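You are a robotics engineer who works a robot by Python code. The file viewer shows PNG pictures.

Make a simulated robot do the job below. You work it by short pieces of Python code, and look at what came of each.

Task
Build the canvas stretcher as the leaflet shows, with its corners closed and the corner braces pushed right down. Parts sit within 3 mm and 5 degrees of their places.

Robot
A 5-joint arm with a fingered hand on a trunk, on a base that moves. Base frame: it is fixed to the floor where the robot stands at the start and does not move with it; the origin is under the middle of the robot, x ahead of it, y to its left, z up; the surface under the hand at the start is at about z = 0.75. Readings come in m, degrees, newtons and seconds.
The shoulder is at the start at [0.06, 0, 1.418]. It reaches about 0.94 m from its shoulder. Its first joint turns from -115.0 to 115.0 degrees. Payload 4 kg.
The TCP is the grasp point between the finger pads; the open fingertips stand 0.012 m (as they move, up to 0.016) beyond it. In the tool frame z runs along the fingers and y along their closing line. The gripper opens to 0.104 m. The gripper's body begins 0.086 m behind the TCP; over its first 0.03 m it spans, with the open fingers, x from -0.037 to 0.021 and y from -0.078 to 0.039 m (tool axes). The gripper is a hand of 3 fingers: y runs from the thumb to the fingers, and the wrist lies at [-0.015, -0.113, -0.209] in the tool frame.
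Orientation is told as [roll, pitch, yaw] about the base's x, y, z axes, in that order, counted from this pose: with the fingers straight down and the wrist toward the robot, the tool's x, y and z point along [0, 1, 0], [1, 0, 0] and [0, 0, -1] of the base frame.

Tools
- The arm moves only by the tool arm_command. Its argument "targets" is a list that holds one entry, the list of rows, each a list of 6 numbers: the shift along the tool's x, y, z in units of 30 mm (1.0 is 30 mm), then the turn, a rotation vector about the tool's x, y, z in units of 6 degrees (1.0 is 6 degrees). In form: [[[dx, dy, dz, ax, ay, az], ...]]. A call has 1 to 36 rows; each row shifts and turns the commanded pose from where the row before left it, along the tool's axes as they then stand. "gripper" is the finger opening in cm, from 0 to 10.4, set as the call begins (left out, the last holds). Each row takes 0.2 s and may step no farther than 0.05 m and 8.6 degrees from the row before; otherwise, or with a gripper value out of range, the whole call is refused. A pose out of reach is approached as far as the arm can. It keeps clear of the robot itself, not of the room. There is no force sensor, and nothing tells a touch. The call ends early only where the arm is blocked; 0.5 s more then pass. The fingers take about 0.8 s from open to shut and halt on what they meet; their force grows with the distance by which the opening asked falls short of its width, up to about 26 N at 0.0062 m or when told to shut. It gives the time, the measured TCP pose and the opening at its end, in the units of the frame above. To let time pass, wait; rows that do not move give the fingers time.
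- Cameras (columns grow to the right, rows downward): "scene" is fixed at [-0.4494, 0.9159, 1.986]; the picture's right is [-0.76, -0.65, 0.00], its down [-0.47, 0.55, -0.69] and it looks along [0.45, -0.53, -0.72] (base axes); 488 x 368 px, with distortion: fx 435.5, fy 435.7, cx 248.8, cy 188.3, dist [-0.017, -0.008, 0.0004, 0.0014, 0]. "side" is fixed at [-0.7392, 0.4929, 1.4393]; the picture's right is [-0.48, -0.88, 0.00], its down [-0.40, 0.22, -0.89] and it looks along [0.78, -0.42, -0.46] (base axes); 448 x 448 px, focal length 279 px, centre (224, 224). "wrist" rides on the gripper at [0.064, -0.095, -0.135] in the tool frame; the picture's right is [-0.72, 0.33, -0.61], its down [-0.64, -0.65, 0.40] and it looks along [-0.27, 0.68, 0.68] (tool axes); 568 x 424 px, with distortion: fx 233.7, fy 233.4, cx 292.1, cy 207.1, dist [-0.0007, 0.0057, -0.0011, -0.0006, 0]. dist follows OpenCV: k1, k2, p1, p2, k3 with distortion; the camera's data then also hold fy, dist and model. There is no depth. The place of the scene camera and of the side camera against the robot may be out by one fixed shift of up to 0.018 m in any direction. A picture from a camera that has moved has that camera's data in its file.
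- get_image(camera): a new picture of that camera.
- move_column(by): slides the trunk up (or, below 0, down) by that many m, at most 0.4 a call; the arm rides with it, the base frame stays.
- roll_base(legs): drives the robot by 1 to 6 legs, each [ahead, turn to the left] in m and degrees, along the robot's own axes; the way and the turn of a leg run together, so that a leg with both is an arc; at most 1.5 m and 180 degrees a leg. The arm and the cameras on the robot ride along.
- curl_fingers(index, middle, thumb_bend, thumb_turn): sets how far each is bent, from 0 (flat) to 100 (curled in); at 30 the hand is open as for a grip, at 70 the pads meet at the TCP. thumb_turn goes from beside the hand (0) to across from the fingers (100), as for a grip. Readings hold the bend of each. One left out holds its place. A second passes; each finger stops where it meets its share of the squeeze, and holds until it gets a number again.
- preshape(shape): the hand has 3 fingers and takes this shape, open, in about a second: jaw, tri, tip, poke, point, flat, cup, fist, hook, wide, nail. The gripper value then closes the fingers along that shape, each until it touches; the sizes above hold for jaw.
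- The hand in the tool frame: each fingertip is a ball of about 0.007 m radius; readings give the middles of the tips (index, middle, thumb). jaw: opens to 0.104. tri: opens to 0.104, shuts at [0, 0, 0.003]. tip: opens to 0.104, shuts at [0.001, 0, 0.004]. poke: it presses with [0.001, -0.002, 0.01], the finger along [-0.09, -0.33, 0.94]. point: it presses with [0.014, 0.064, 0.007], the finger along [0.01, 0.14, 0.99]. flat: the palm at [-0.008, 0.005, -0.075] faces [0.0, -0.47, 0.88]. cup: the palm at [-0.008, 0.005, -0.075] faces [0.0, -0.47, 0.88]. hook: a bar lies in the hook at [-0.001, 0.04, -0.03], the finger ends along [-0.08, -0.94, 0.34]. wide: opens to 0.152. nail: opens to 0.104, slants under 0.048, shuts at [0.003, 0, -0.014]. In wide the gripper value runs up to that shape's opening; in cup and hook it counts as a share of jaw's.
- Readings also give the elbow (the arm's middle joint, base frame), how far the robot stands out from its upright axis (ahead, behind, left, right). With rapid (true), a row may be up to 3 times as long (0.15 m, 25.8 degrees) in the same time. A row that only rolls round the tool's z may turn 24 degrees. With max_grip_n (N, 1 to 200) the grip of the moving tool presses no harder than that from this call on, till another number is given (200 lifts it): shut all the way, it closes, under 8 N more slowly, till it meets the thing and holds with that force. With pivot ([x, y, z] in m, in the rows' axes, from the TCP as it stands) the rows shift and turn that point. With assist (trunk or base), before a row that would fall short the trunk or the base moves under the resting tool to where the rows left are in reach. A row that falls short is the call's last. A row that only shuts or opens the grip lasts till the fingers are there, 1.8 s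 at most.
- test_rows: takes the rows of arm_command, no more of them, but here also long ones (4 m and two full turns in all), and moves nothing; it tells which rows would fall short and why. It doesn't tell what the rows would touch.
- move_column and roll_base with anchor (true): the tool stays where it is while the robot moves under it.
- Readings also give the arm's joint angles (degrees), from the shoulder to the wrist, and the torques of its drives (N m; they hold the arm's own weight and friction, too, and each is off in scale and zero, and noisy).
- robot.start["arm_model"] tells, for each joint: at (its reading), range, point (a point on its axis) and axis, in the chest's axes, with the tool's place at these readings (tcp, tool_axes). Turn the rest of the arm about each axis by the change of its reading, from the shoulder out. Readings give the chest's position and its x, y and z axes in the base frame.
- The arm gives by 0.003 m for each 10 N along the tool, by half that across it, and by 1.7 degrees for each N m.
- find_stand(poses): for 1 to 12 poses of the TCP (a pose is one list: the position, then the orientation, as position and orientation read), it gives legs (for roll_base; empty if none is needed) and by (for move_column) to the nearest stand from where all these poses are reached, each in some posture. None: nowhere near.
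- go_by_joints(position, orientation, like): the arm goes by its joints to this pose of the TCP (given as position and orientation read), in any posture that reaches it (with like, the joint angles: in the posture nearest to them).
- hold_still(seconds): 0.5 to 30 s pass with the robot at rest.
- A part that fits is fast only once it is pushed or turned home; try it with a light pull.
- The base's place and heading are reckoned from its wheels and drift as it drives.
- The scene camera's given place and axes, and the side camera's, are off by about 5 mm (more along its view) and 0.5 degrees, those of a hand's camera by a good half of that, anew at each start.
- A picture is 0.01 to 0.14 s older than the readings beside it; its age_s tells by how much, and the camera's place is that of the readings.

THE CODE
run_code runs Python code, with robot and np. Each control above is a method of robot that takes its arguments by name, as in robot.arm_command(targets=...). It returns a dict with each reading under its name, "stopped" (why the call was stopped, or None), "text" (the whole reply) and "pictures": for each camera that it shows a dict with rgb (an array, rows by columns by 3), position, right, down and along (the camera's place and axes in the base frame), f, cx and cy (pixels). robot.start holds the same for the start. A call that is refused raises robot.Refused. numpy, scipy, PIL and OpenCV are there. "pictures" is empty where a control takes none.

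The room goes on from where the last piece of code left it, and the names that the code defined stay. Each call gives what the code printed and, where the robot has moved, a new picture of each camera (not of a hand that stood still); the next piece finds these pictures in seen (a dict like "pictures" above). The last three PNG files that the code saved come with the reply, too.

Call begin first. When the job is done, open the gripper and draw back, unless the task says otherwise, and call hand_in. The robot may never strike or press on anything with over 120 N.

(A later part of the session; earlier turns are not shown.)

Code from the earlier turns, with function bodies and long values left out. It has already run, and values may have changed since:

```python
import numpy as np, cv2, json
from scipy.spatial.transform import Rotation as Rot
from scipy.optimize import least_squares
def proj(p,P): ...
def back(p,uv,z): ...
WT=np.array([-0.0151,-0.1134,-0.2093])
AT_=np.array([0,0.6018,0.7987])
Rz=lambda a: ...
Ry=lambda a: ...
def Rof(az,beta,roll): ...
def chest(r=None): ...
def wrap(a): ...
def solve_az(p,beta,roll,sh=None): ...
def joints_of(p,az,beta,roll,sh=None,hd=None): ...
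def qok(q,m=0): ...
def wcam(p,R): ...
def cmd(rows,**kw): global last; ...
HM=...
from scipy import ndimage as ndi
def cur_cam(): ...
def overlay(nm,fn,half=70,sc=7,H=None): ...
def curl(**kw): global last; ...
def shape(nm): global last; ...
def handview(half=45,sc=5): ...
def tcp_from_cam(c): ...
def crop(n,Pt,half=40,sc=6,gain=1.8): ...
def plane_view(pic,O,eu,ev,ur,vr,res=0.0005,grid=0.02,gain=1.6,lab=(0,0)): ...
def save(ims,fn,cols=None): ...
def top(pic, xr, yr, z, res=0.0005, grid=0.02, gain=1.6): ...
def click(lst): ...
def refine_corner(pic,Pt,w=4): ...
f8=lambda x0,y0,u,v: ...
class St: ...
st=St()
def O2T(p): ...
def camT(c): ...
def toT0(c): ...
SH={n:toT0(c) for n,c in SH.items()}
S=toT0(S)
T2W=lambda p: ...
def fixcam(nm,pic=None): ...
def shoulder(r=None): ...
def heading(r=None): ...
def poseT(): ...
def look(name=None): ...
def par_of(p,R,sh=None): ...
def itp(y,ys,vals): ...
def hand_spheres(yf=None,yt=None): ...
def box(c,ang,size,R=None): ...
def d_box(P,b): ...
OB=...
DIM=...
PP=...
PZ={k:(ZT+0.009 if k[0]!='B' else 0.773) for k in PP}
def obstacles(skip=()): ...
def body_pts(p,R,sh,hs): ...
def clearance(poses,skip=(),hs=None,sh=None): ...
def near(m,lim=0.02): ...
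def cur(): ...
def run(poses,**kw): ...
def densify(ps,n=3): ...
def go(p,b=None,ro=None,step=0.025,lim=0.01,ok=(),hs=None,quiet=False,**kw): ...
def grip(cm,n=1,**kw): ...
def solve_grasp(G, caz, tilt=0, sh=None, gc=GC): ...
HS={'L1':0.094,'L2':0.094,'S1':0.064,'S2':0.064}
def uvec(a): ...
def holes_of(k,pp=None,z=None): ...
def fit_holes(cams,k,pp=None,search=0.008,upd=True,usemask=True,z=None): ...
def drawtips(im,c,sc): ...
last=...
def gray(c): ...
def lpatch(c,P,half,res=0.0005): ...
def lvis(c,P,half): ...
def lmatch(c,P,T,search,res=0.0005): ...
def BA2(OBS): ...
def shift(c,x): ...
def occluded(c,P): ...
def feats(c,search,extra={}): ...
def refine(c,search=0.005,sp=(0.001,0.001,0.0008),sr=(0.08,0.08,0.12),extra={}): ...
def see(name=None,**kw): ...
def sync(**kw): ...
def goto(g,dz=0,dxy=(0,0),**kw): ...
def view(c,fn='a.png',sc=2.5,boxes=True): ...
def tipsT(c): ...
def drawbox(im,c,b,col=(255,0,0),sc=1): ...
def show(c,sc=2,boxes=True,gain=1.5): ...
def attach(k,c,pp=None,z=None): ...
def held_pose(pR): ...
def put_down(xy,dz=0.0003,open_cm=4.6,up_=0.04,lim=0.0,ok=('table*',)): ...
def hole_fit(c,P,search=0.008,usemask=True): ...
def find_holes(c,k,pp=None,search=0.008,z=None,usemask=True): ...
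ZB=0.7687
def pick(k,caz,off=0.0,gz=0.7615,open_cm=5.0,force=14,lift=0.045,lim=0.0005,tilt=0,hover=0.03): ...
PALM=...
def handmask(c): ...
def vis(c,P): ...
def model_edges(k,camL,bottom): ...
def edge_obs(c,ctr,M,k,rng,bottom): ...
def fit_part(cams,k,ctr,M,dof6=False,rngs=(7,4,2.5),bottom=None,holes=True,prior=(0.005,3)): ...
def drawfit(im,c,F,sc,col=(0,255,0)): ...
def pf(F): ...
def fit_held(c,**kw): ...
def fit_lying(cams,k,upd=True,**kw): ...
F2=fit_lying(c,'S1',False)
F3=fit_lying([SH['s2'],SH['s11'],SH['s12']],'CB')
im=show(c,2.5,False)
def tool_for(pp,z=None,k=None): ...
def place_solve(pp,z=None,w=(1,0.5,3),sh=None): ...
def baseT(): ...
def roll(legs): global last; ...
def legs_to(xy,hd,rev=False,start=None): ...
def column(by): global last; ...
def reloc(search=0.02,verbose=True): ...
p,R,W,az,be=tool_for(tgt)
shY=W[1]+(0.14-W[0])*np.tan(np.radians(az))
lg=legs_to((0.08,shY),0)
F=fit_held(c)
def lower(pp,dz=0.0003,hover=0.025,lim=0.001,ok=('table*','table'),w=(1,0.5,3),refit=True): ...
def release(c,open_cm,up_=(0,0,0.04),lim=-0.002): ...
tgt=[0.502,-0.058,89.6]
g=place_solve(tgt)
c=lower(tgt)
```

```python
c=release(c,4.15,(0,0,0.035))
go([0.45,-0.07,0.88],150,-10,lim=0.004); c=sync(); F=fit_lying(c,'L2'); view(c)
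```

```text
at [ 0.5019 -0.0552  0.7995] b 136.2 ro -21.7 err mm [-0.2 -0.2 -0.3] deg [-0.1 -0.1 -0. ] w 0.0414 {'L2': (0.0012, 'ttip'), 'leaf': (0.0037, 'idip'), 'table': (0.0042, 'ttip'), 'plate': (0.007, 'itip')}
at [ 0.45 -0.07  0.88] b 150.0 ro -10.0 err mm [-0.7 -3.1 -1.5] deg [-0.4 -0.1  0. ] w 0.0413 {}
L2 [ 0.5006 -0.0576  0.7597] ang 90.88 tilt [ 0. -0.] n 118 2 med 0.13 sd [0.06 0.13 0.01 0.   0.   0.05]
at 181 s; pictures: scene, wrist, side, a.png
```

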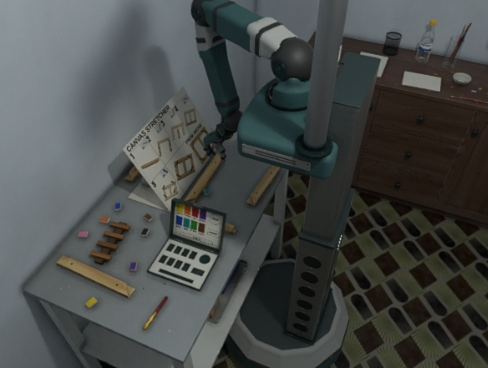

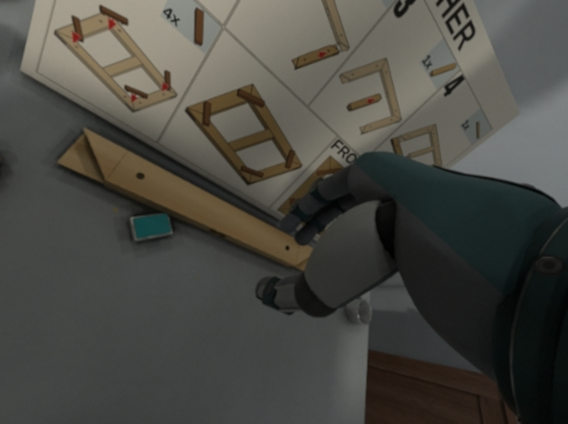

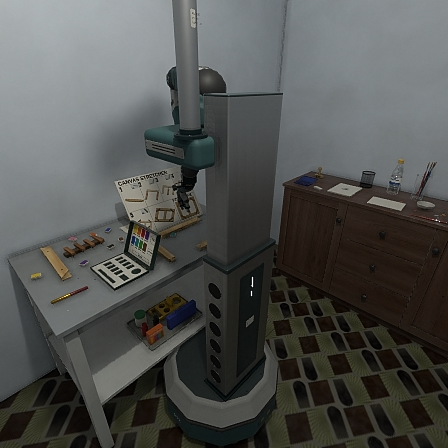

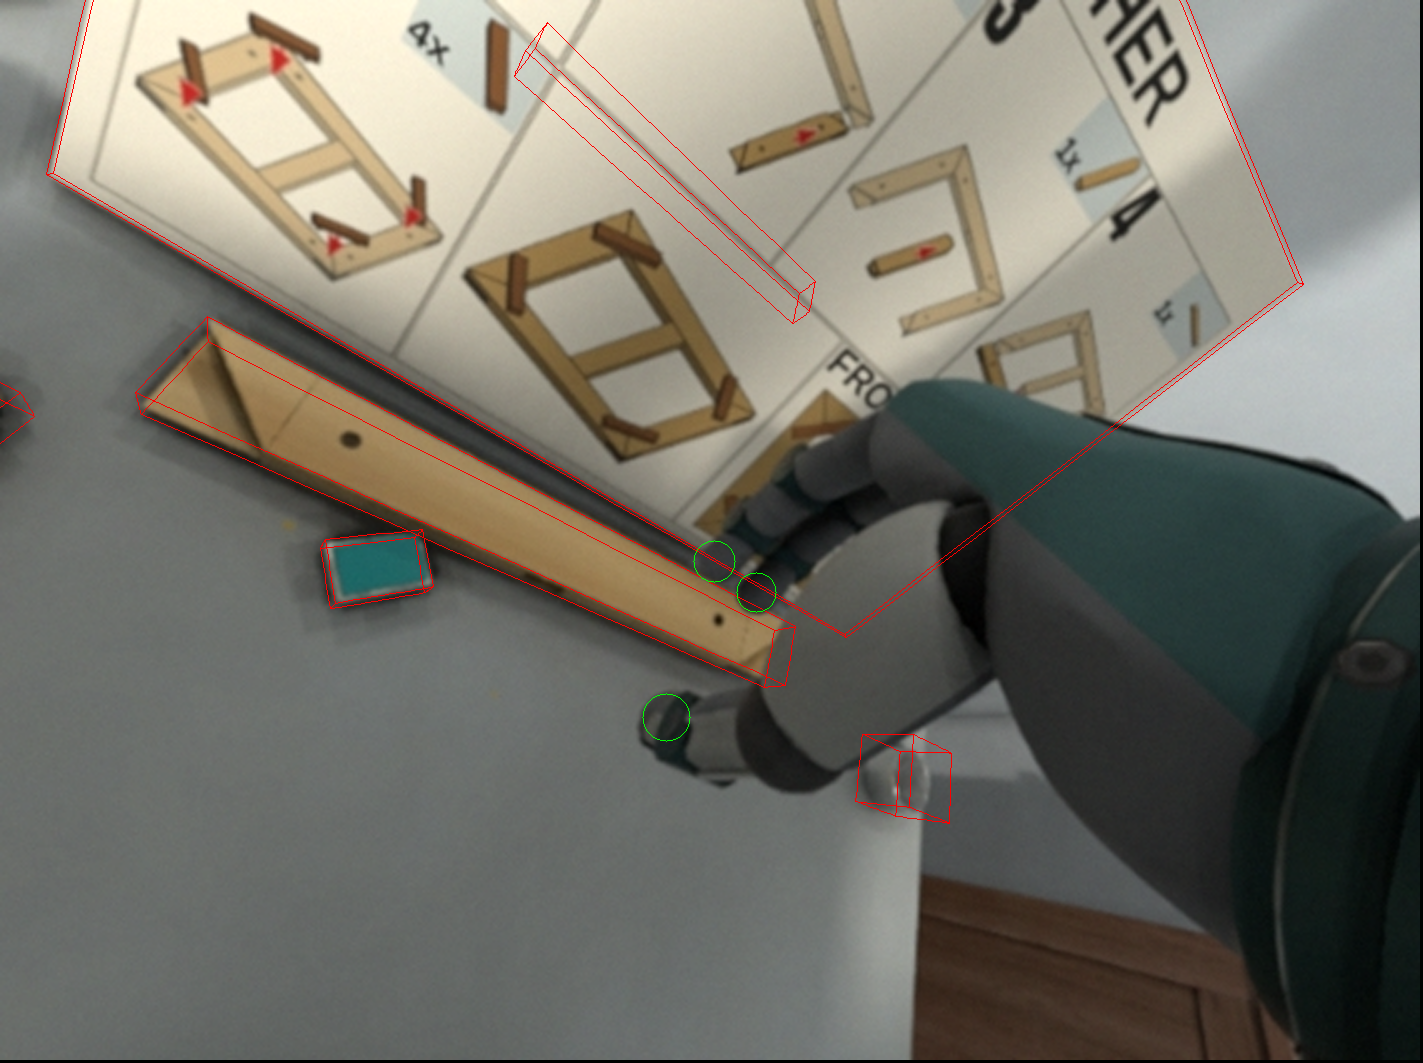

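```python
def hand_spheres(yf=None,yt=None,tips=None):
    tips=st.tips if (tips is None and yf is None) else tips
    if tips is not None: yfs=[tips[0][1],tips[1][1]]; yt=-tips[2][1]
    else:
        yf=st.open/2+0.007 if yf is None else yf; yt=st.open/2+0.007 if yt is None else yt; yfs=[yf,yf]
    ys=[0.007,0.014,0.0245,0.032,0.059,0.082,0.105]; H=[]
    for i,(x,nm) in enumerate(((0.006,'i'),(-0.0107,'m'))):
        yf=yfs[i]
        PIP=itp(yf,ys,[(0.028,-0.032),(0.032,-0.032),(0.040,-0.033),(0.047,-0.033),(0.058,-0.04),(0.064,-0.044),(0.072,-0.05)])
        DIP=itp(yf,ys,[(0.02,-0.007),(0.026,-0.007),(0.036,-0.008),(0.043,-0.008),(0.065,-0.013),(0.075,-0.023),(0.091,-0.032)])
        TIP=np.array([yf,np.interp(yf,[0.059,0.082,0.105],[0.0038,-0.006,-0.017])]); MCP=np.array([0.031,-0.076])
        if tips is not None: x=tips[i][0]; TIP=np.array(tips[i][1:])
        H+=[(nm+'tip',(x,*TIP),0.007),(nm+'dip',(x,*DIP),0.008),(nm+'mid',(x,*(DIP+PIP)/2),0.008),(nm+'pip',(x,*PIP),0.009),(nm+'prox',(x,*(PIP+MCP)/2),0.009),(nm+'mcp',(x,*MCP),0.013)]
    ys=[-0.035,-0.005,0.007,0.014,0.0246,0.033,0.059,0.077]
    TM=itp(yt,ys,[(-0.009,-0.049),(-0.026,-0.049),(-0.033,-0.049),(-0.036,-0.049),(-0.041,-0.052),(-0.044,-0.053),(-0.048,-0.054),(-0.048,-0.054)]); TI=itp(yt,ys,[(0.016,-0.026),(-0.01,-0.015),(-0.02,-0.015),(-0.026,-0.016),(-0.036,-0.016),(-0.040,-0.016),(-0.058,-0.02),(-0.066,-0.025)])
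    H+=[('ttip',(0,-yt,0.003) if tips is None else tuple(tips[2]),0.007),('tip_j',(0,*TI),0.009),('tmid',(0,*(TI+TM)/2),0.009),('tmcp',(0.002,*TM),0.011),('tbase',(0.004,(TM[0]-0.02)/2,-0.075),0.018)]
    for x in(-0.014,0.008):
        for y,z in((0.012,-0.088),(-0.008,-0.1),(-0.028,-0.112)): H.append(('palm',(x,y,z),0.017))
    H+=[('body',(-0.015,-0.06,-0.138),0.038),('body',(-0.015,-0.08,-0.165),0.037),('wrist',tuple(WT),0.04),('cam',(0.066,-0.10,-0.142),0.022),('cam',(0.035,-0.085,-0.15),0.02)]
    return [h[0] for h in H],np.array([h[1] for h in H],float),np.array([h[2] for h in H])
st.tips=None
def handmask(c):
    if 'hm' in c: return c['hm']
    m=np.zeros((424,568),np.uint8); ft=np.array(c['rd']['fingertips']); c0=wcam(np.zeros(3),np.eye(3))
    nm,C,rr=hand_spheres(tips=ft)
    for chain in(('itip','idip','ipip','imcp'),('mtip','mdip','mpip','mmcp'),('ttip','tip_j','tmcp','tbase')):
        for a,b in zip(chain[:-1],chain[1:]):
            i,j=nm.index(a),nm.index(b)
            for t in np.linspace(0,1,8):
                P=C[i]+(C[j]-C[i])*t; r=rr[i]+(rr[j]-rr[i])*t; uv=proj(c0,[P])[0]; d=(P-c0['position'])@c0['along']
                cv2.circle(m,(int(uv[0]),int(uv[1])),int(r/d*233+2.5),1,-1)
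    cv2.fillPoly(m,[PALM],1); m[0]=m[-1]=1; m[:,0]=m[:,-1]=1
    c['hm']=ndi.distance_transform_edt(m==0); return c['hm']
_grip=grip
def grip(cm,n=1,**kw):
    st.tips=None; r=cmd([[0]*6]*n,gripper=float(cm),**kw); st.open=r['gripper_width']; return r
go([0.42,-0.08,0.90],175,0)
for i in range(3): r=curl(index=5,middle=5,thumb_bend=30); print(r['bend'],r['fingertips'])
st.tips=np.array(r['fingertips']); TP=[st.tips]
for d in([0,0,0.005],[0,0,0],[0.005,0,0],[0,0,0]):
    go(np.array([0.42,-0.08,0.90])+d,180,0,quiet=True); TP.append(np.array(last['fingertips'])); print(last['bend'],last['fingertips'],last['shape'])
st.tips=np.mean(TP,0); print(st.tips,st.tips@AT_)
c=sync(); view(c)
```

```text
at [ 0.42 -0.08  0.9 ] b 175.0 ro 0.0 err mm [-0.9 -2.3  0.1] deg [-0.   0.1  0.5] w 0.0413 {}
[31.0, 29.0, 34.0, 100.0] [[0.008, 0.0607, 0.0008], [-0.011, 0.0598, 0.0039], [-0.0048, -0.0559, 0.0021]]
[12.0, 10.0, 33.0, 100.0] [[0.0095, 0.0845, -0.0125], [-0.0104, 0.0922, -0.0091], [-0.0047, -0.0595, 0.0012]]
[6.0, 5.0, 32.0, 100.0] [[0.0116, 0.091, -0.0186], [-0.011, 0.0998, -0.0127], [-0.0054, -0.0579, 0.0005]]
[6.0, 5.0, 32.0, 100.0] [[0.0116, 0.091, -0.0186], [-0.011, 0.0998, -0.0127], [-0.0054, -0.0579, 0.0005]] fingers
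[6.0, 5.0, 32.0, 100.0] [[0.0116, 0.091, -0.0186], [-0.011, 0.0998, -0.0127], [-0.0054, -0.0579, 0.0005]] fingers
[6.0, 5.0, 32.0, 100.0] [[0.0116, 0.091, -0.0186], [-0.011, 0.0998, -0.0127], [-0.0054, -0.0579, 0.0005]] fingers
[6.0, 5.0, 32.0, 100.0] [[0.0116, 0.091, -0.0186], [-0.011, 0.0998, -0.0127], [-0.0054, -0.0579, 0.0005]] fingers
[[ 0.0116  0.091  -0.0186]
 [-0.011   0.0998 -0.0127]
 [-0.0054 -0.0579  0.0005]] [ 0.0399  0.0499 -0.0344]
at 190 s; pictures: scene, wrist, side, a.png
```

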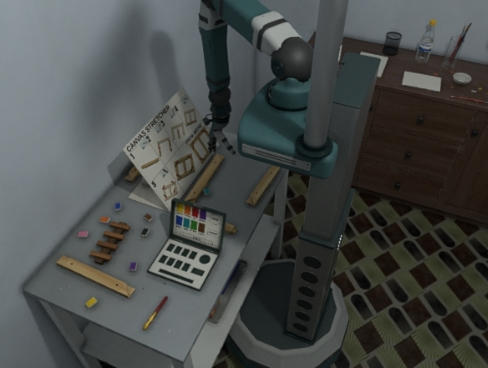

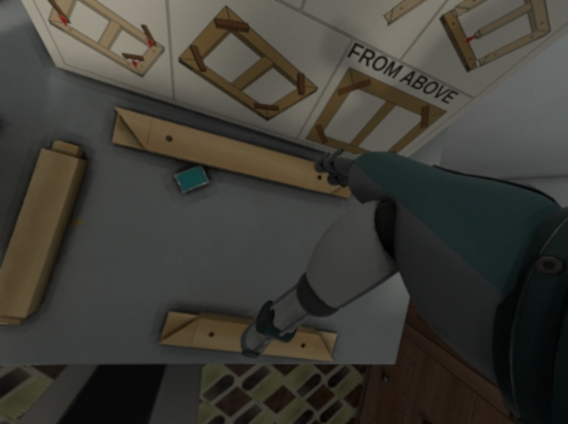

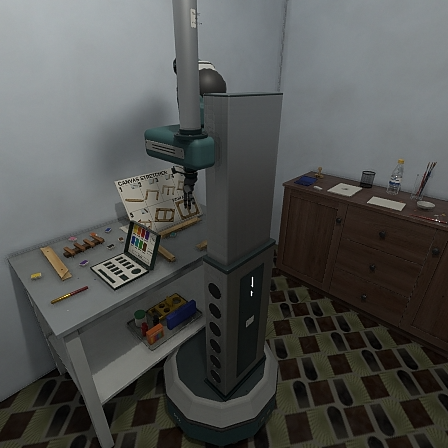

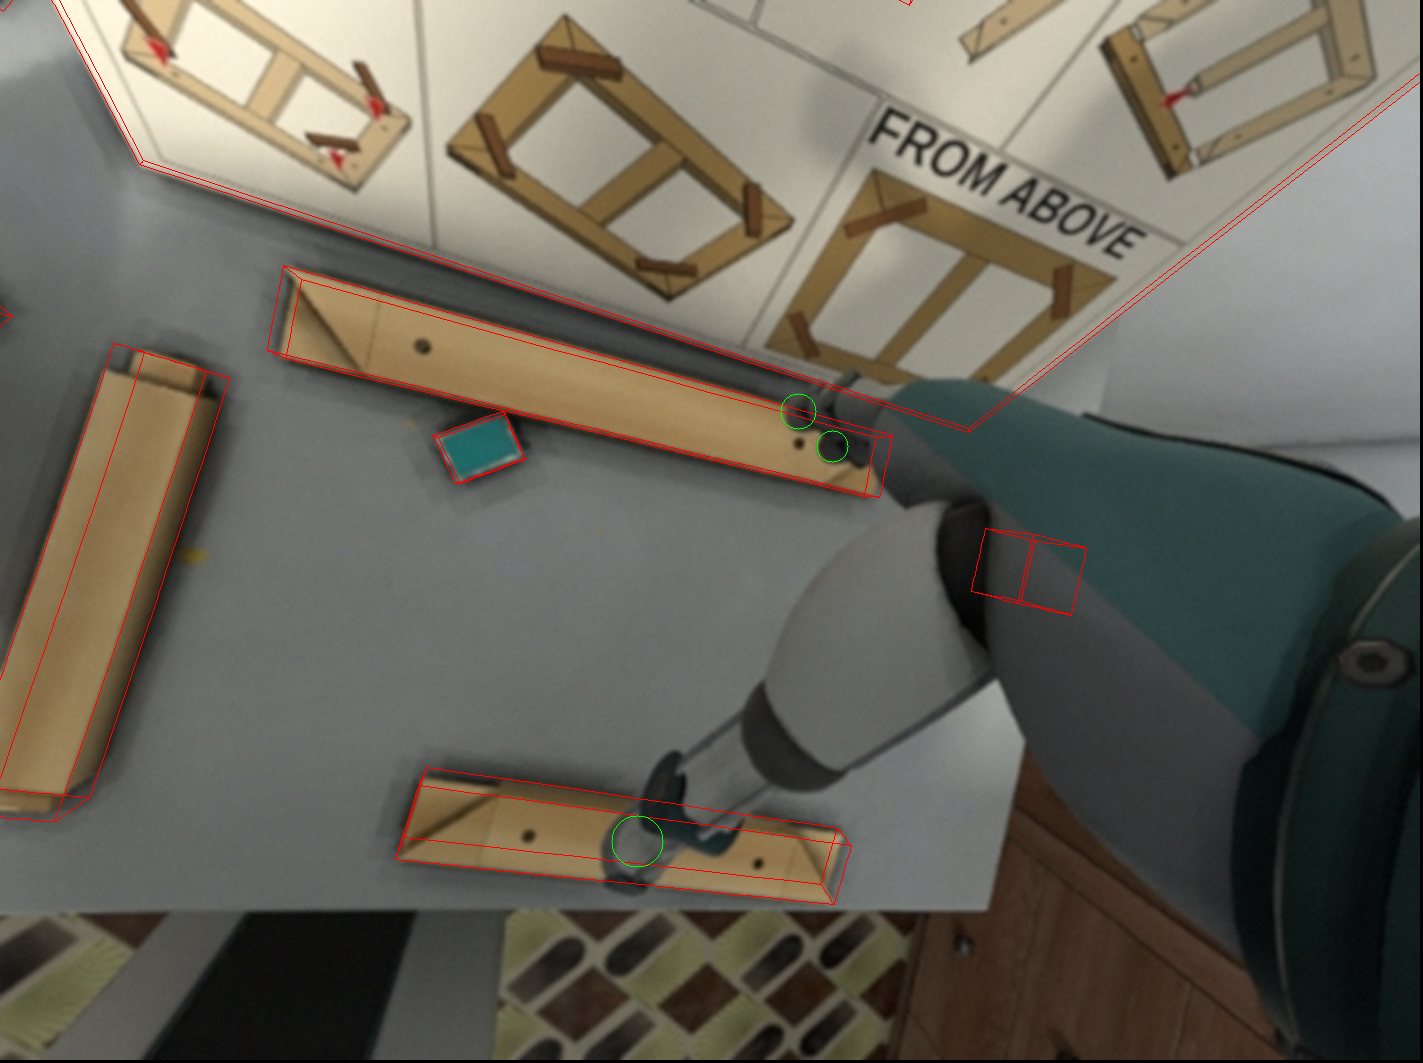

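```python
def tip_pose(P,yaw,b=180,fi=1,sh=None):
    sh=shoulder() if sh is None else sh; P=np.array(P,float); t=st.tips[fi]; p=P.copy(); az=solve_az(p,b,0,sh)
    for _ in range(12):
        ro=wrap(az-yaw); R=Rof(az,b,ro); p=P-R@t; az=solve_az(p,b,ro,sh)
    return dict(p=p,R=R,b=b,ro=ro,az=az,q=joints_of(p,az,b,ro,sh))
def tip_now(c=None,fi=1):
    p,R=c['tcp'] if c else st.cmd; return p+R@st.tips[fi]
def yaw_now():
    n=st.cmd[1]@np.array([0,0.7987,-0.6018]); return np.degrees(np.arctan2(n[1],n[0]))
def tipto(P,yaw,step=0.02,b=180,lim=0.003,ok=(),quiet=False,check=True):
    P0_=tip_now(); y0=yaw_now(); _,b0,_=cur(); P=np.array(P,float); g1=tip_pose(P,yaw,b); g0=tip_pose(P0_,y0,b0)
    dy=wrap(g1['az']-g0['az'])-(g1['ro']-g0['ro'])
    n=int(max(1,np.ceil(np.linalg.norm(P-P0_)/step-1e-6),np.ceil((abs(dy)+abs(b-b0))/6))); ps=[]
    for t in np.linspace(0,1,n+1)[1:]:
        g=tip_pose(P0_+(P-P0_)*t,y0+dy*t,b0+(b-b0)*t)
        if not qok(g['q'],-1): raise ValueError('joint limit %s'%g['q'])
        ps.append((g['p'],g['R']))
    m=clearance(densify(ps)); bad={k:v for k,v in m.items() if v[0]<lim and k not in ok}
    if bad and check: raise ValueError('too close %s'%bad)
    r=run(ps)
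    if not quiet: print('tip',np.round(P,4),'err',np.round((poseT()[0]-st.cmd[0])*1000,1),near(m,0.006))
    return r
ZP=0.7602
tipto([0.468,-0.078,0.80],0); c=sync(); fit_lying(c,'L2')
tipto([0.468,-0.078,ZP],0,step=0.008,ok=('table',)); c=sync(); print(tip_now(c),c['n'])
tipto([0.490,-0.078,ZP],0,step=0.003,ok=('table','L2')); c=sync(); print(tip_now(c),c['n'],last['fingertips'][1])
PP['L2'][0]+=0.014; F=fit_lying(c,'L2',rngs=(10,6,3,2.5)); view(c)
```

```text
tip [ 0.468 -0.078  0.8  ] err [-0.4 -0.4  1.4] {}
L2 [ 0.5008 -0.0577  0.7597] ang 90.93 tilt [ 0. -0.] n 75 1 med 0.10 sd [0.15 0.13 0.01 0.   0.   0.1 ]
tip [ 0.468  -0.078   0.7602] err [ 2.  -0.3  0.1] {'table': (0.0027, 'mtip')}
[ 0.4681 -0.0776  0.7599] 7
tip [ 0.49   -0.078   0.7602] err [ 1.9  0.3 -0.8] {'L2': (-0.0139, 'mtip'), 'table': (0.0024, 'mtip')}
[ 0.491  -0.0761  0.759 ] 8 [-0.0114, 0.0981, -0.0126]
L2 [ 0.5147 -0.0565  0.7597] ang 93.90 tilt [ 0. -0.] n 73 1 med 0.09 sd [0.12 0.11 0.01 0.   0.   0.08]
at 195 s; pictures: scene, wrist, side, a.png
```

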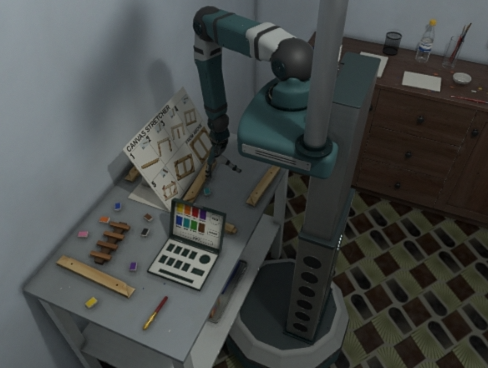

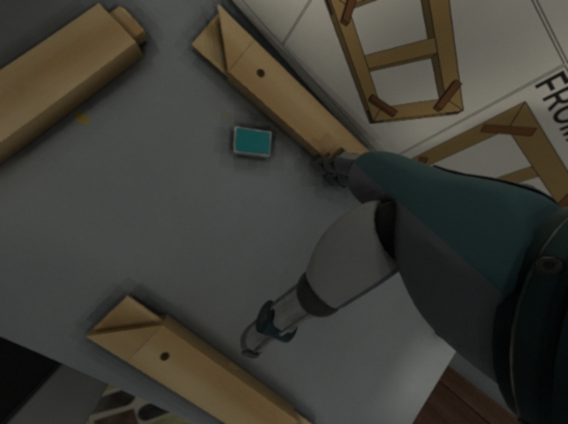

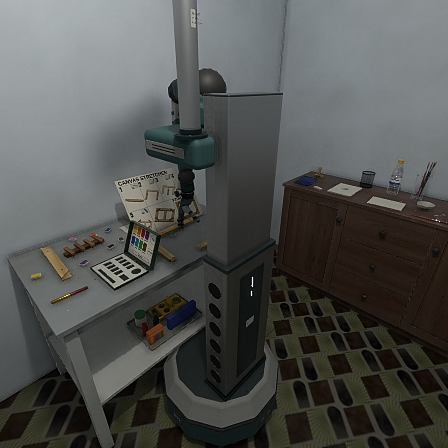

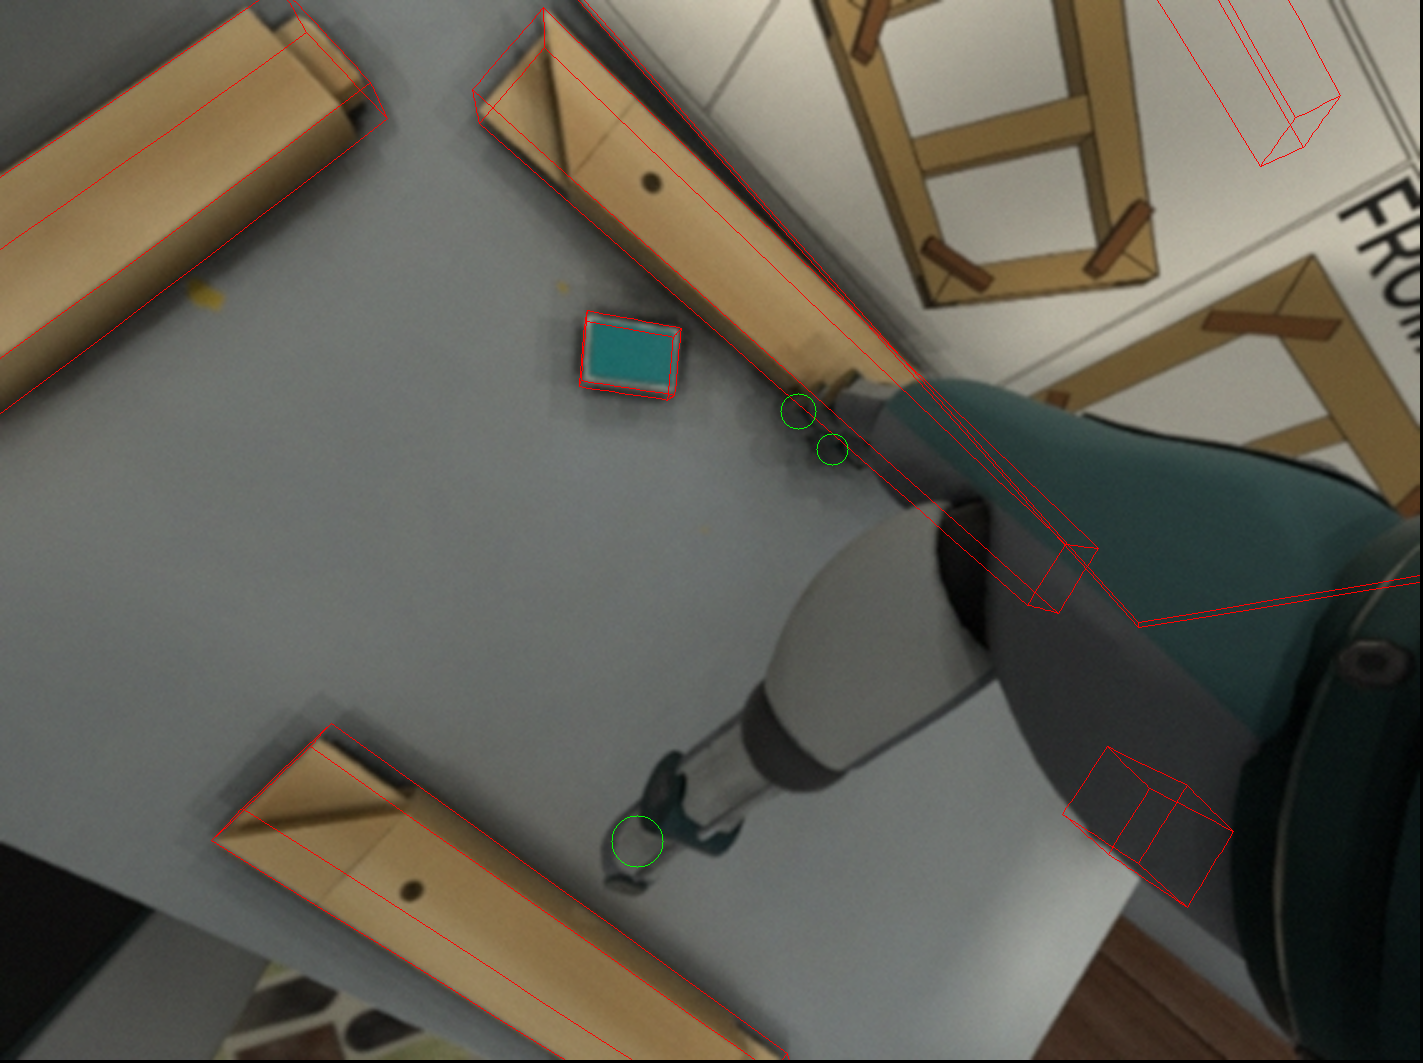

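```python
for X in(0.495,0.4975,0.4995,0.5015):
    tipto([X,-0.077,ZP],0,step=0.002,check=False,quiet=True); c0=look(); c=sync(); print(X,np.round(tip_now(c),4),c['n'],np.round(c['dx'][:3]*1000,1),last['fingertips'][1],last['joint torques'])
    F=fit_lying(c,'L2',rngs=(10,6,3,2.5))
    ob=feats(c,0.006); print([(o[0],np.round(back(c,[o[2]],o[1][2])[0][:2]*1000-o[1][:2]*1000,1).tolist()) for o in ob])
    if PP['L2'][2]<90.0 : break
tipto([0.485,-0.077,ZP+0.002],0,step=0.004,check=False); tipto([0.47,-0.10,0.84],0,check=False); c=sync(); fit_lying(c,'L2'); print(c['n'],c['rms'],c['keys']); view(c)
```

```text
0.495 [ 0.4946 -0.0772  0.7608] 7 [0.6 2.4 0.3] [-0.0114, 0.0981, -0.0126] [-0.2, -17.25, -0.2, 0.47, -0.02, -0.02, -0.03]
L2 [ 0.5197 -0.0561  0.7597] ang 91.83 tilt [ 0. -0.] n 72 1 med 0.07 sd [0.12 0.11 0.01 0.   0.   0.08]
[('teal', [0.2, -0.2]), ('y1', [0.0, -0.0]), ('y2', [-0.1, 0.1]), ('lf16', [0.0, -0.1]), ('lf19', [-0.0, 0.1]), ('lf21', [-0.2, -0.0]), ('lf33', [0.1, -0.1])]
0.4975 [ 0.4975 -0.077   0.759 ] 7 [-0.8  1.6 -0.7] [-0.0114, 0.0981, -0.0126] [-0.66, -18.25, -0.35, -0.61, -0.01, -0.37, -0.05]
L2 [ 0.5236 -0.0563  0.7597] ang 89.92 tilt [-0.  0.] n 71 1 med 0.12 sd [0.13 0.13 0.01 0.   0.   0.09]
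[('teal', [-0.2, 0.0]), ('y1', [0.1, -0.0]), ('y2', [-0.3, 0.1]), ('lf16', [0.3, -0.2]), ('lf19', [0.1, -0.1]), ('lf21', [-0.1, 0.0]), ('lf33', [-0.1, 0.1])]
tip [ 0.485  -0.077   0.7622] err [ 0.5 -1.9  1.1] {'table': (0.0018, 'mtip'), 'L2': (0.0021, 'mtip')}
tip [ 0.47 -0.1   0.84] err [ 0.8 -3.4  0.6] {}
L2 [ 0.5233 -0.0563  0.7597] ang 89.93 tilt [-0.  0.] n 93 1 med 0.09 sd [0.11 0.16 0.01 0.   0.   0.08]
14 0.10744102462347291 ['teal', 'y1', 'y2', 'lf16', 'lf19', 'lf21', 'lf22', 'lf23', 'lf32', 'lf33', 'lf36', 'lf38', 'lf39', 'lf40']
at 200 s; pictures: scene, wrist, side, a.png
```

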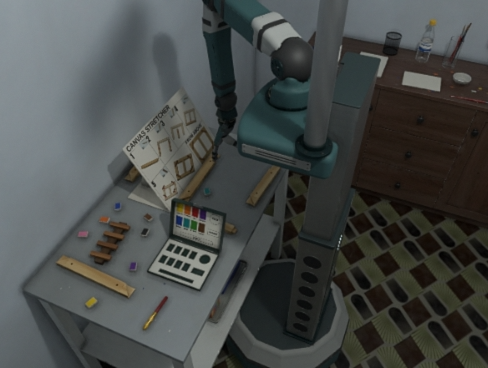

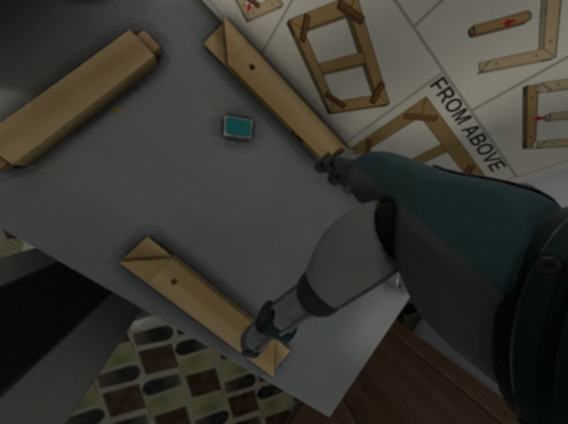

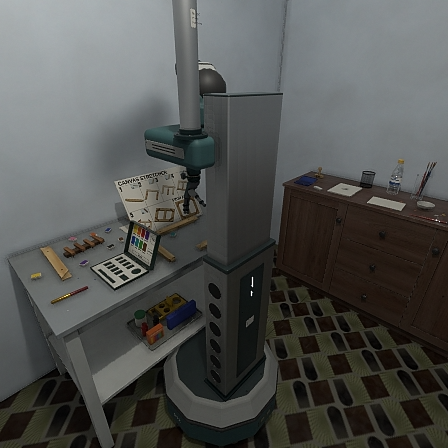

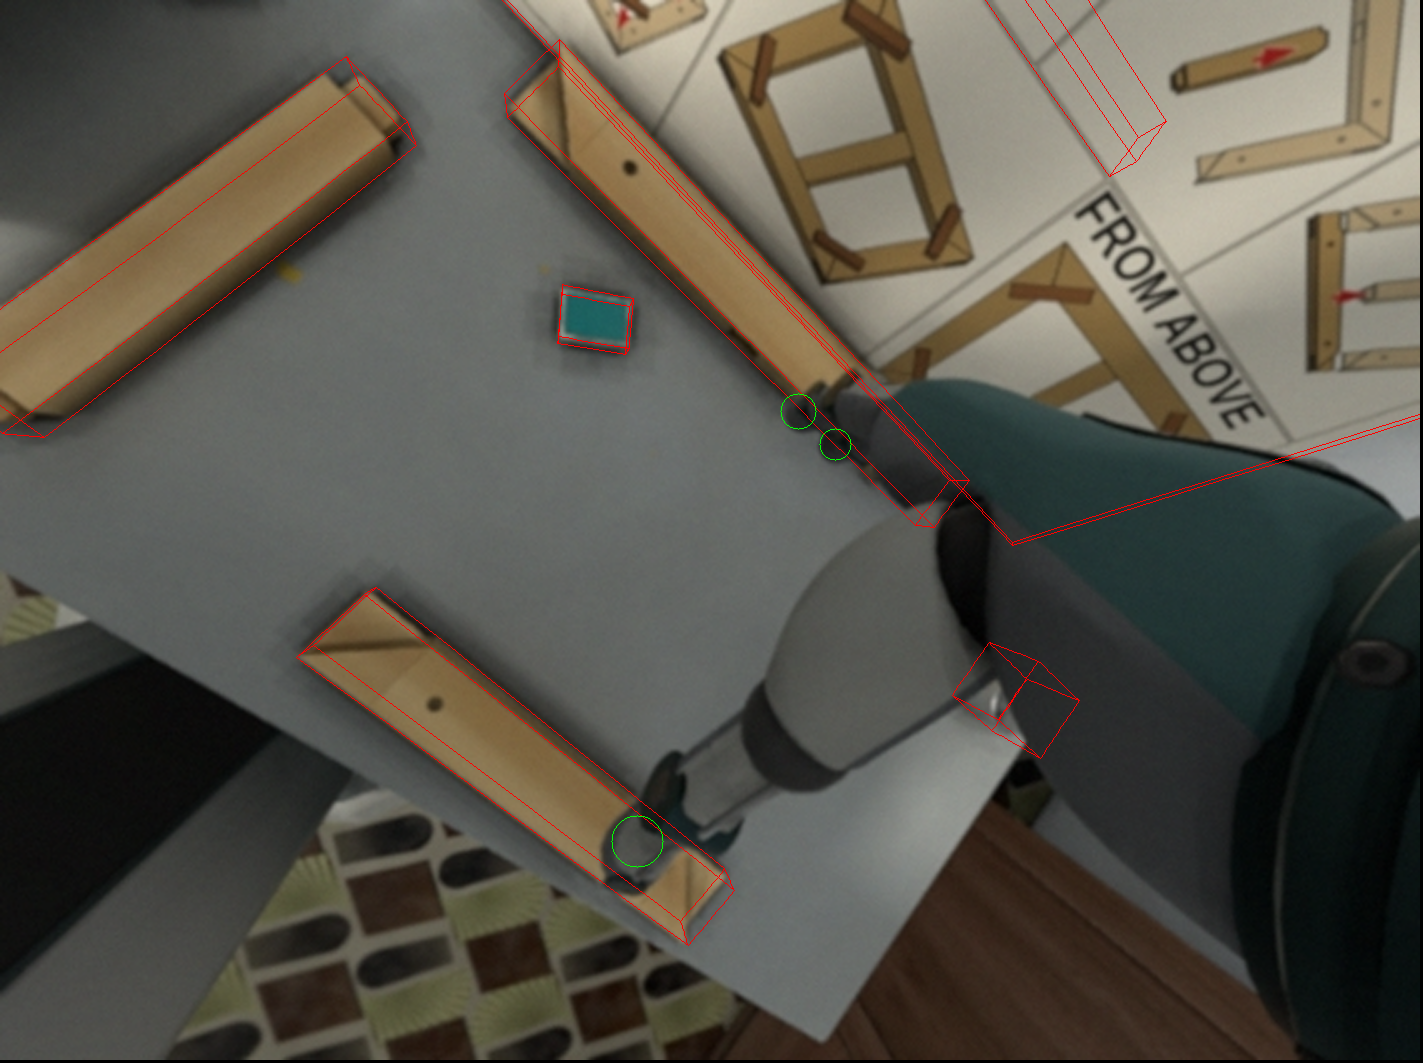

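```python
OB['plate']=box([0.638,-0.052,0.7525],0,(0.193,0.425,0.004))
OB['leaf']=box([0.6182,-0.0585,0.885],0,(0.003,0.421,0.303),Rz(-0.3)@Ry(30))
def bar_clear(k,pp,skip=('table',)):
    l,w,h=DIM[k]; G=np.array([[x,y,z] for x in np.linspace(-l/2,l/2,60) for y in(-w/2,w/2) for z in(-0.007,0.003)])@Rz(pp[2]).T+[pp[0],pp[1],PZ[k]]
    return {n:round(float(d_box(G,b).min()),4) for n,b in obstacles(tuple(skip)+(k,)).items() if d_box(G,b).min()<0.02}
keep=list(PP['S2']); res=[]
for sh in(np.array([0.16,0.265,1.35]),np.array([0.06,0.35,1.2])):
  for Yg,Yc in((0.165,0.11),(0.172,0.12),(0.243,0.175),(0.246,0.19),(0.246,0.21)):
    for ang in(-90,-93,-96):
        for X in np.arange(0.75,0.79,0.001):
            bc=bar_clear('S2',[X,Yc,ang])
            if min(bc.values())>0.002: break
        PP['S2']=[X,Yc,ang]
        for tilt in(0,-5,-9):
            G=np.array([X,Yc,0.7615+0.0002*-tilt])-(Yg-Yc)*uvec(ang); g=solve_grasp(G,ang+90,tilt,sh)
            if not qok(g['q']): continue
            m=clearance([(g['p'],g['R'])],('S2','table'),hand_spheres(0.028,0.028),sh); res.append((min(v[0] for v in m.values()),sh[0],Yg,round(X,3),Yc,ang,tilt,round(g['lean'],1),near(m,0.012)))
PP['S2']=keep
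res.sort(key=lambda r:-r[0])
for r in res[:25]: print(r)
```

```text
(0.0071, np.float64(0.06), 0.172, np.float64(0.775), 0.12, -90, -9, np.float64(-12.9), {'blue': (0.0071, 'tip_j'), 'wall': (0.0076, 'ipip'), 'plate': (0.0116, 'ttip')})
(0.0067, np.float64(0.06), 0.165, np.float64(0.77), 0.11, -93, -9, np.float64(-10.7), {'plate': (0.0067, 'ttip'), 'leaf': (0.0075, 'body'), 'wall': (0.0091, 'ipip'), 'blue': (0.0115, 'tip_j')})
(0.0066, np.float64(0.06), 0.165, np.float64(0.776), 0.11, -90, -9, np.float64(-13.3), {'wall': (0.0066, 'ipip'), 'plate': (0.0086, 'ttip'), 'leaf': (0.0108, 'body')})
(0.0066, np.float64(0.06), 0.172, np.float64(0.767), 0.12, -96, -5, np.float64(-7.2), {'wall': (0.0066, 'ipip'), 'blue': (0.0079, 'tip_j'), 'leaf': (0.0098, 'wrist')})
(0.0065, np.float64(0.06), 0.172, np.float64(0.771), 0.12, -93, -9, np.float64(-10.3), {'blue': (0.0065, 'tip_j'), 'wall': (0.0083, 'ipip'), 'plate': (0.0118, 'ttip')})
(0.0064, np.float64(0.06), 0.165, np.float64(0.77), 0.11, -93, -5, np.float64(-10.1), {'wall': (0.0064, 'ipip'), 'leaf': (0.0069, 'wrist'), 'plate': (0.007, 'ttip')})
(0.0062, np.float64(0.06), 0.172, np.float64(0.767), 0.12, -96, -9, np.float64(-7.7), {'blue': (0.0062, 'tip_j'), 'wall': (0.0093, 'ipip'), 'leaf': (0.0099, 'body')})
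(0.0056, np.float64(0.06), 0.172, np.float64(0.771), 0.12, -93, -5, np.float64(-9.6), {'wall': (0.0056, 'ipip'), 'blue': (0.0083, 'tip_j'), 'leaf': (0.0117, 'wrist')})
(0.0055, np.float64(0.06), 0.165, np.float64(0.767), 0.11, -96, -9, np.float64(-8.2), {'leaf': (0.0055, 'body'), 'plate': (0.0074, 'ttip'), 'wall': (0.009, 'ipip'), 'blue': (0.0108, 'tip_j')})
(0.0049, np.float64(0.06), 0.172, np.float64(0.775), 0.12, -90, -5, np.float64(-12.1), {'wall': (0.0049, 'ipip'), 'blue': (0.0089, 'tip_j'), 'plate': (0.0118, 'ttip')})
(0.0046, np.float64(0.06), 0.165, np.float64(0.767), 0.11, -96, -5, np.float64(-7.7), {'leaf': (0.0046, 'wrist'), 'wall': (0.0062, 'ipip'), 'plate': (0.0077, 'ttip')})
(0.0039, np.float64(0.06), 0.165, np.float64(0.776), 0.11, -90, -5, np.float64(-12.5), {'wall': (0.0039, 'ipip'), 'leaf': (0.0083, 'wrist'), 'plate': (0.0088, 'ttip')})
(0.0035, np.float64(0.16), 0.243, np.float64(0.772), 0.175, -96, -9, np.float64(2.2), {'wall': (0.0035, 'ipip')})
(0.0032, np.float64(0.16), 0.172, np.float64(0.775), 0.12, -90, -9, np.float64(-8.3), {'leaf': (0.0032, 'body'), 'wall': (0.0078, 'ipip'), 'blue': (0.0084, 'tip_j'), 'plate': (0.0116, 'ttip')})
(0.0031, np.float64(0.06), 0.243, np.float64(0.772), 0.175, -96, -9, np.float64(-3.0), {'wall': (0.0031, 'ipip')})
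(0.0029, np.float64(0.16), 0.246, np.float64(0.776), 0.21, -96, -9, np.float64(2.4), {'wall': (0.0029, 'ipip')})
(0.0028, np.float64(0.16), 0.246, np.float64(0.774), 0.19, -96, -9, np.float64(2.4), {'wall': (0.0028, 'ipip')})
(0.0026, np.float64(0.06), 0.172, np.float64(0.767), 0.12, -96, 0, np.float64(-6.5), {'leaf': (0.0026, 'wrist'), 'wall': (0.0034, 'ipip'), 'blue': (0.0087, 'ttip')})
(0.0025, np.float64(0.06), 0.246, np.float64(0.776), 0.21, -96, -9, np.float64(-2.8), {'wall': (0.0025, 'ipip')})
(0.0024, np.float64(0.06), 0.172, np.float64(0.771), 0.12, -93, 0, np.float64(-8.7), {'wall': (0.0024, 'ipip'), 'leaf': (0.0048, 'wrist'), 'blue': (0.0103, 'ttip')})
(0.0024, np.float64(0.06), 0.246, np.float64(0.774), 0.19, -96, -9, np.float64(-2.8), {'wall': (0.0024, 'ipip')})
(0.0018, np.float64(0.16), 0.246, np.float64(0.779), 0.21, -93, -9, np.float64(-0.0), {'wall': (0.0018, 'ipip')})
(0.0017, np.float64(0.06), 0.172, np.float64(0.775), 0.12, -90, 0, np.float64(-10.9), {'wall': (0.0017, 'mpip'), 'leaf': (0.0072, 'wrist'), 'blue': (0.0112, 'tip_j')})
(0.0015, np.float64(0.06), 0.246, np.float64(0.779), 0.21, -93, -9, np.float64(-5.3), {'wall': (0.0015, 'ipip')})
(0.0011, np.float64(0.16), 0.243, np.float64(0.778), 0.175, -93, -9, np.float64(-0.3), {'wall': (0.0011, 'ipip')})
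at 200 s; pictures: none, as the robot has not moved
```

```python
keep_t=st.tips.copy(); 
CF={5:[[0.0116,0.091,-0.0186],[-0.011,0.0998,-0.0127]],15:[[0.008,0.0802,-0.0099],[-0.0108,0.084,-0.0033]],22:[[0.007,0.07,-0.004],[-0.011,0.072,0.001]],30:[[0.006,0.059,0.003],[-0.011,0.06,0.004]]}
for sh in(np.array([0.141,0.0535,1.3]),np.array([0.24,0.1,1.42]),np.array([0.16,0.265,1.3])):
  for P in([0.781,0.018,0.7757],[0.765,0.08,0.7757],[0.775,0.18,0.7757]):
    res=[]
    for bend,tp in CF.items():
        st.tips=np.array(tp+[[0.008,0.005,-0.001]])
        for b in(170,175,180,185):
            for yaw in(-50,-35,-20,-5):
                g=tip_pose(P,yaw,b,1,sh)
                if not qok(g['q'],2): continue
                m=clearance([(g['p'],g['R'])],('S2','table'),None,sh); res.append((min(v[0] for v in m.values()),bend,b,yaw,near(m,0.025)))
    res.sort(key=lambda r:-r[0]); print(sh,P)
    for r in res[:3]: print('   ',r)
st.tips=keep_t
```

```text
[0.141  0.0535 1.3   ] [0.781, 0.018, 0.7757]
    (0.0199, 22, 180, -5, {'wall': (0.0199, 'imcp'), 'leaf': (0.0241, 'cam')})
    (0.0195, 15, 180, -35, {'leaf': (0.0195, 'body'), 'wall': (0.0217, 'ipip'), 'gusb85': (0.022, 'tip_j')})
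    (0.0172, 15, 185, -5, {'wall': (0.0172, 'wrist')})
[0.141  0.0535 1.3   ] [0.765, 0.08, 0.7757]
    (0.0227, 15, 185, -35, {'leaf': (0.0227, 'body')})
    (0.0208, 30, 180, -35, {'wall': (0.0208, 'imcp'), 'leaf': (0.0249, 'body')})
    (0.0196, 22, 185, -35, {'wall': (0.0196, 'wrist')})
[0.141  0.0535 1.3   ] [0.775, 0.18, 0.7757]
    (0.0243, 5, 175, -50, {'blue': (0.0243, 'mtip')})
    (0.0243, 5, 180, -50, {'blue': (0.0243, 'mtip')})
    (0.0243, 5, 180, -35, {'blue': (0.0243, 'mtip')})
[0.24 0.1  1.42] [0.781, 0.018, 0.7757]
    (0.0199, 22, 180, -5, {'wall': (0.0199, 'imcp'), 'leaf': (0.0241, 'cam')})
    (0.0195, 15, 180, -35, {'leaf': (0.0195, 'body'), 'wall': (0.0217, 'ipip'), 'gusb85': (0.022, 'tip_j')})
    (0.0175, 15, 185, -5, {'wall': (0.0175, 'wrist')})
[0.24 0.1  1.42] [0.765, 0.08, 0.7757]
    (0.0228, 15, 185, -35, {'leaf': (0.0228, 'body')})
    (0.0208, 30, 180, -35, {'wall': (0.0208, 'imcp'), 'leaf': (0.0249, 'body')})
    (0.0196, 22, 185, -35, {'wall': (0.0196, 'wrist')})
[0.24 0.1  1.42] [0.775, 0.18, 0.7757]
    (0.0243, 5, 175, -50, {'blue': (0.0243, 'mtip')})
    (0.0243, 5, 180, -50, {'blue': (0.0243, 'mtip')})
    (0.0243, 5, 180, -35, {'blue': (0.0243, 'mtip')})
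[0.16  0.265 1.3  ] [0.781, 0.018, 0.7757]
    (0.0199, 22, 180, -5, {'wall': (0.0199, 'imcp'), 'leaf': (0.0216, 'fore')})
    (0.0195, 15, 180, -35, {'leaf': (0.0195, 'body'), 'wall': (0.0217, 'ipip'), 'gusb85': (0.022, 'tip_j')})
    (0.0166, 15, 180, -20, {'leaf': (0.0166, 'body')})
[0.16  0.265 1.3  ] [0.765, 0.08, 0.7757]
    (0.022, 15, 185, -35, {'leaf': (0.022, 'body')})
    (0.0208, 30, 180, -35, {'wall': (0.0208, 'imcp'), 'leaf': (0.0249, 'body')})
    (0.0206, 22, 185, -35, {'wall': (0.0206, 'wrist')})
[0.16  0.265 1.3  ] [0.775, 0.18, 0.7757]
    (0.0243, 5, 170, -50, {'blue': (0.0243, 'mtip')})
    (0.0243, 5, 175, -50, {'blue': (0.0243, 'mtip')})
    (0.0243, 5, 180, -50, {'blue': (0.0243, 'mtip')})
at 200 s; pictures: none, as the robot has not moved
```

```python
def fingers(i,m,t,n=3):
    for _ in range(n): r=curl(index=i,middle=m,thumb_bend=t)
    st.tips=np.array(r['fingertips']); print(r['bend'],r['fingertips'],np.round(st.tips@AT_,4))
tipto([0.50,-0.05,0.95],-10)
fingers(22,20,88)
c=sync(); reloc(0.005)
tipto([0.56,0.15,1.10],-20)
tipto([0.66,0.27,1.10],-20)
column(-0.11); c=sync()
tipto([0.77,0.27,0.97],-20,lim=0.015)
tipto([0.778,0.24,0.82],-20,lim=0.015); c=sync(); print(c['n'],c['dx'],tip_now(c)); F=fit_lying(c,'S2',False); view(c)
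```

```text
tip [ 0.5  -0.05  0.95] err [ 1.2 -2.8  1.1] {}
[22.0, 20.0, 99.0, 92.0] [[0.0069, 0.0705, -0.0017], [-0.0109, 0.0768, -0.0004], [-0.0028, 0.0162, -0.0094]] [0.0411 0.0459 0.0022]
reloc [-0.2  2.  -0.5] [ 0.03 -0.07 -0.08] 31 0.12
reloc [-0.  -0.  -0.5] [ 0.04 -0.07  0.01] 33 0.11
tip [0.56 0.15 1.1 ] err [ 0.7 -4.   5.7] {}
tip [0.66 0.27 1.1 ] err [-1.  -2.8  8.4] {}
chest z 1.3074 None
tip [0.77 0.27 0.97] err [ 1.1  3.  -0.4] {}
tip [0.778 0.24  0.82 ] err [0.7 0.7 0.9] {}
5 [ 0.0005 -0.0009  0.0011  0.0002  0.0003 -0.0004] [0.7791 0.2409 0.8217]
Traceback (most recent call last):
  File "code43", line 12, in <module>
    tipto([0.778,0.24,0.82],-20,lim=0.015); c=sync(); print(c['n'],c['dx'],tip_now(c)); F=fit_lying(c,'S2',False); view(c)
                                                                                          ~~~~~~~~~^^^^^^^^^^^^^^
  File "code34", line 79, in fit_lying
    F=fit_part(cams,k,[PP[k][0],PP[k][1],PZ[k]],Rz(PP[k][2]),False,**kw); pf(F)
  File "code34", line 70, in fit_part
    ctr,M=mk(x); r=f(x,True); sd=np.sqrt(np.diag(np.linalg.inv(sol.jac.T@sol.jac)))
                   ~^^^^^^^^
  File "code34", line 68, in f
    return np.concatenate(r+([] if raw else [x[:3]/sp,x[3:]/sr]))
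           ~~~~~~~~~~~~~~^^^^^^^^^^^^^^^^^^^^^^^^^^^^^^^^^^^^^^^^
ValueError: need at least one array to concatenate
at 218 s; pictures: scene, wrist, side
```

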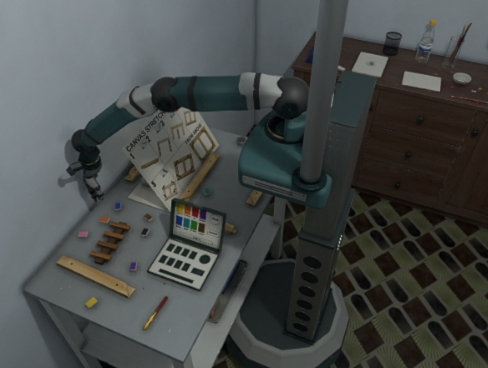

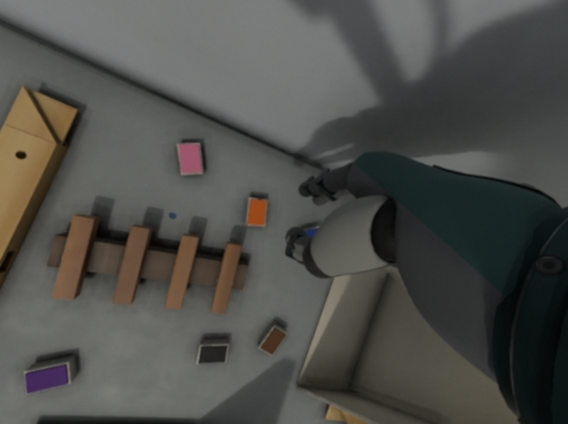

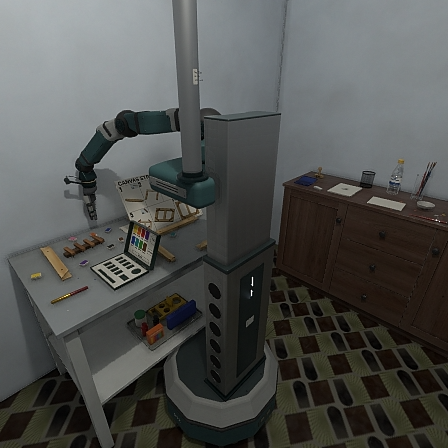

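```python
cs=fixcam('scene'); ims=[top(S,(0.72,0.83),(0.0,0.26),ZB,0.0005,0.02,2),top(cs,(0.72,0.83),(0.0,0.26),ZB,0.0005,0.02,2)]
for Y in(0.17,0.11,0.06):
    tipto([0.781,Y,0.80],-20,lim=0.012,step=0.015); c=sync(); print(np.round(c['err'],1),c['n'],np.round(tip_now(c),4),near(clearance([c['tcp']]),0.03))
tipto([0.7815,0.018,0.79],-20,lim=0.012,step=0.012,ok=('S2',)); c=sync(); print(np.round(c['err'],1),c['n'],np.round(tip_now(c),4),near(clearance([c['tcp']]),0.03))
save(ims,'b.png'); view(c)
```

```text
tip [0.781 0.17  0.8  ] err [-1.7 -0.1 -3.4] {}
[-1.2 -1.1 -3.2] 5 [0.7798 0.169  0.7967] {'wall': (0.0217, 'imcp'), 'leaf': (0.0251, 'body')}
tip [0.781 0.11  0.8  ] err [-0.8  1.2 -0.7] {}
[0.2 1.7 0.3] 3 [0.7811 0.1113 0.8004] {'wall': (0.0205, 'imcp'), 'leaf': (0.0227, 'body')}
tip [0.781 0.06  0.8  ] err [-0.3 -0.5 -0.7] {}
[-1.1 -0.5 -0.6] 3 [0.78   0.0596 0.7995] {'leaf': (0.0215, 'body'), 'wall': (0.0217, 'imcp'), 'gusb85': (0.0223, 'tip_j'), 'S2': (0.0238, 'mtip')}
tip [0.7815 0.018  0.79  ] err [0.8 0.9 0.3] {}
[ 1.3  0.7 -0.3] 0 [0.7829 0.0187 0.7898] {'S2': (0.0141, 'mtip'), 'wall': (0.0187, 'imcp'), 'leaf': (0.0241, 'body')}
at 224 s; pictures: scene, wrist, side, b.png, a.png
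```

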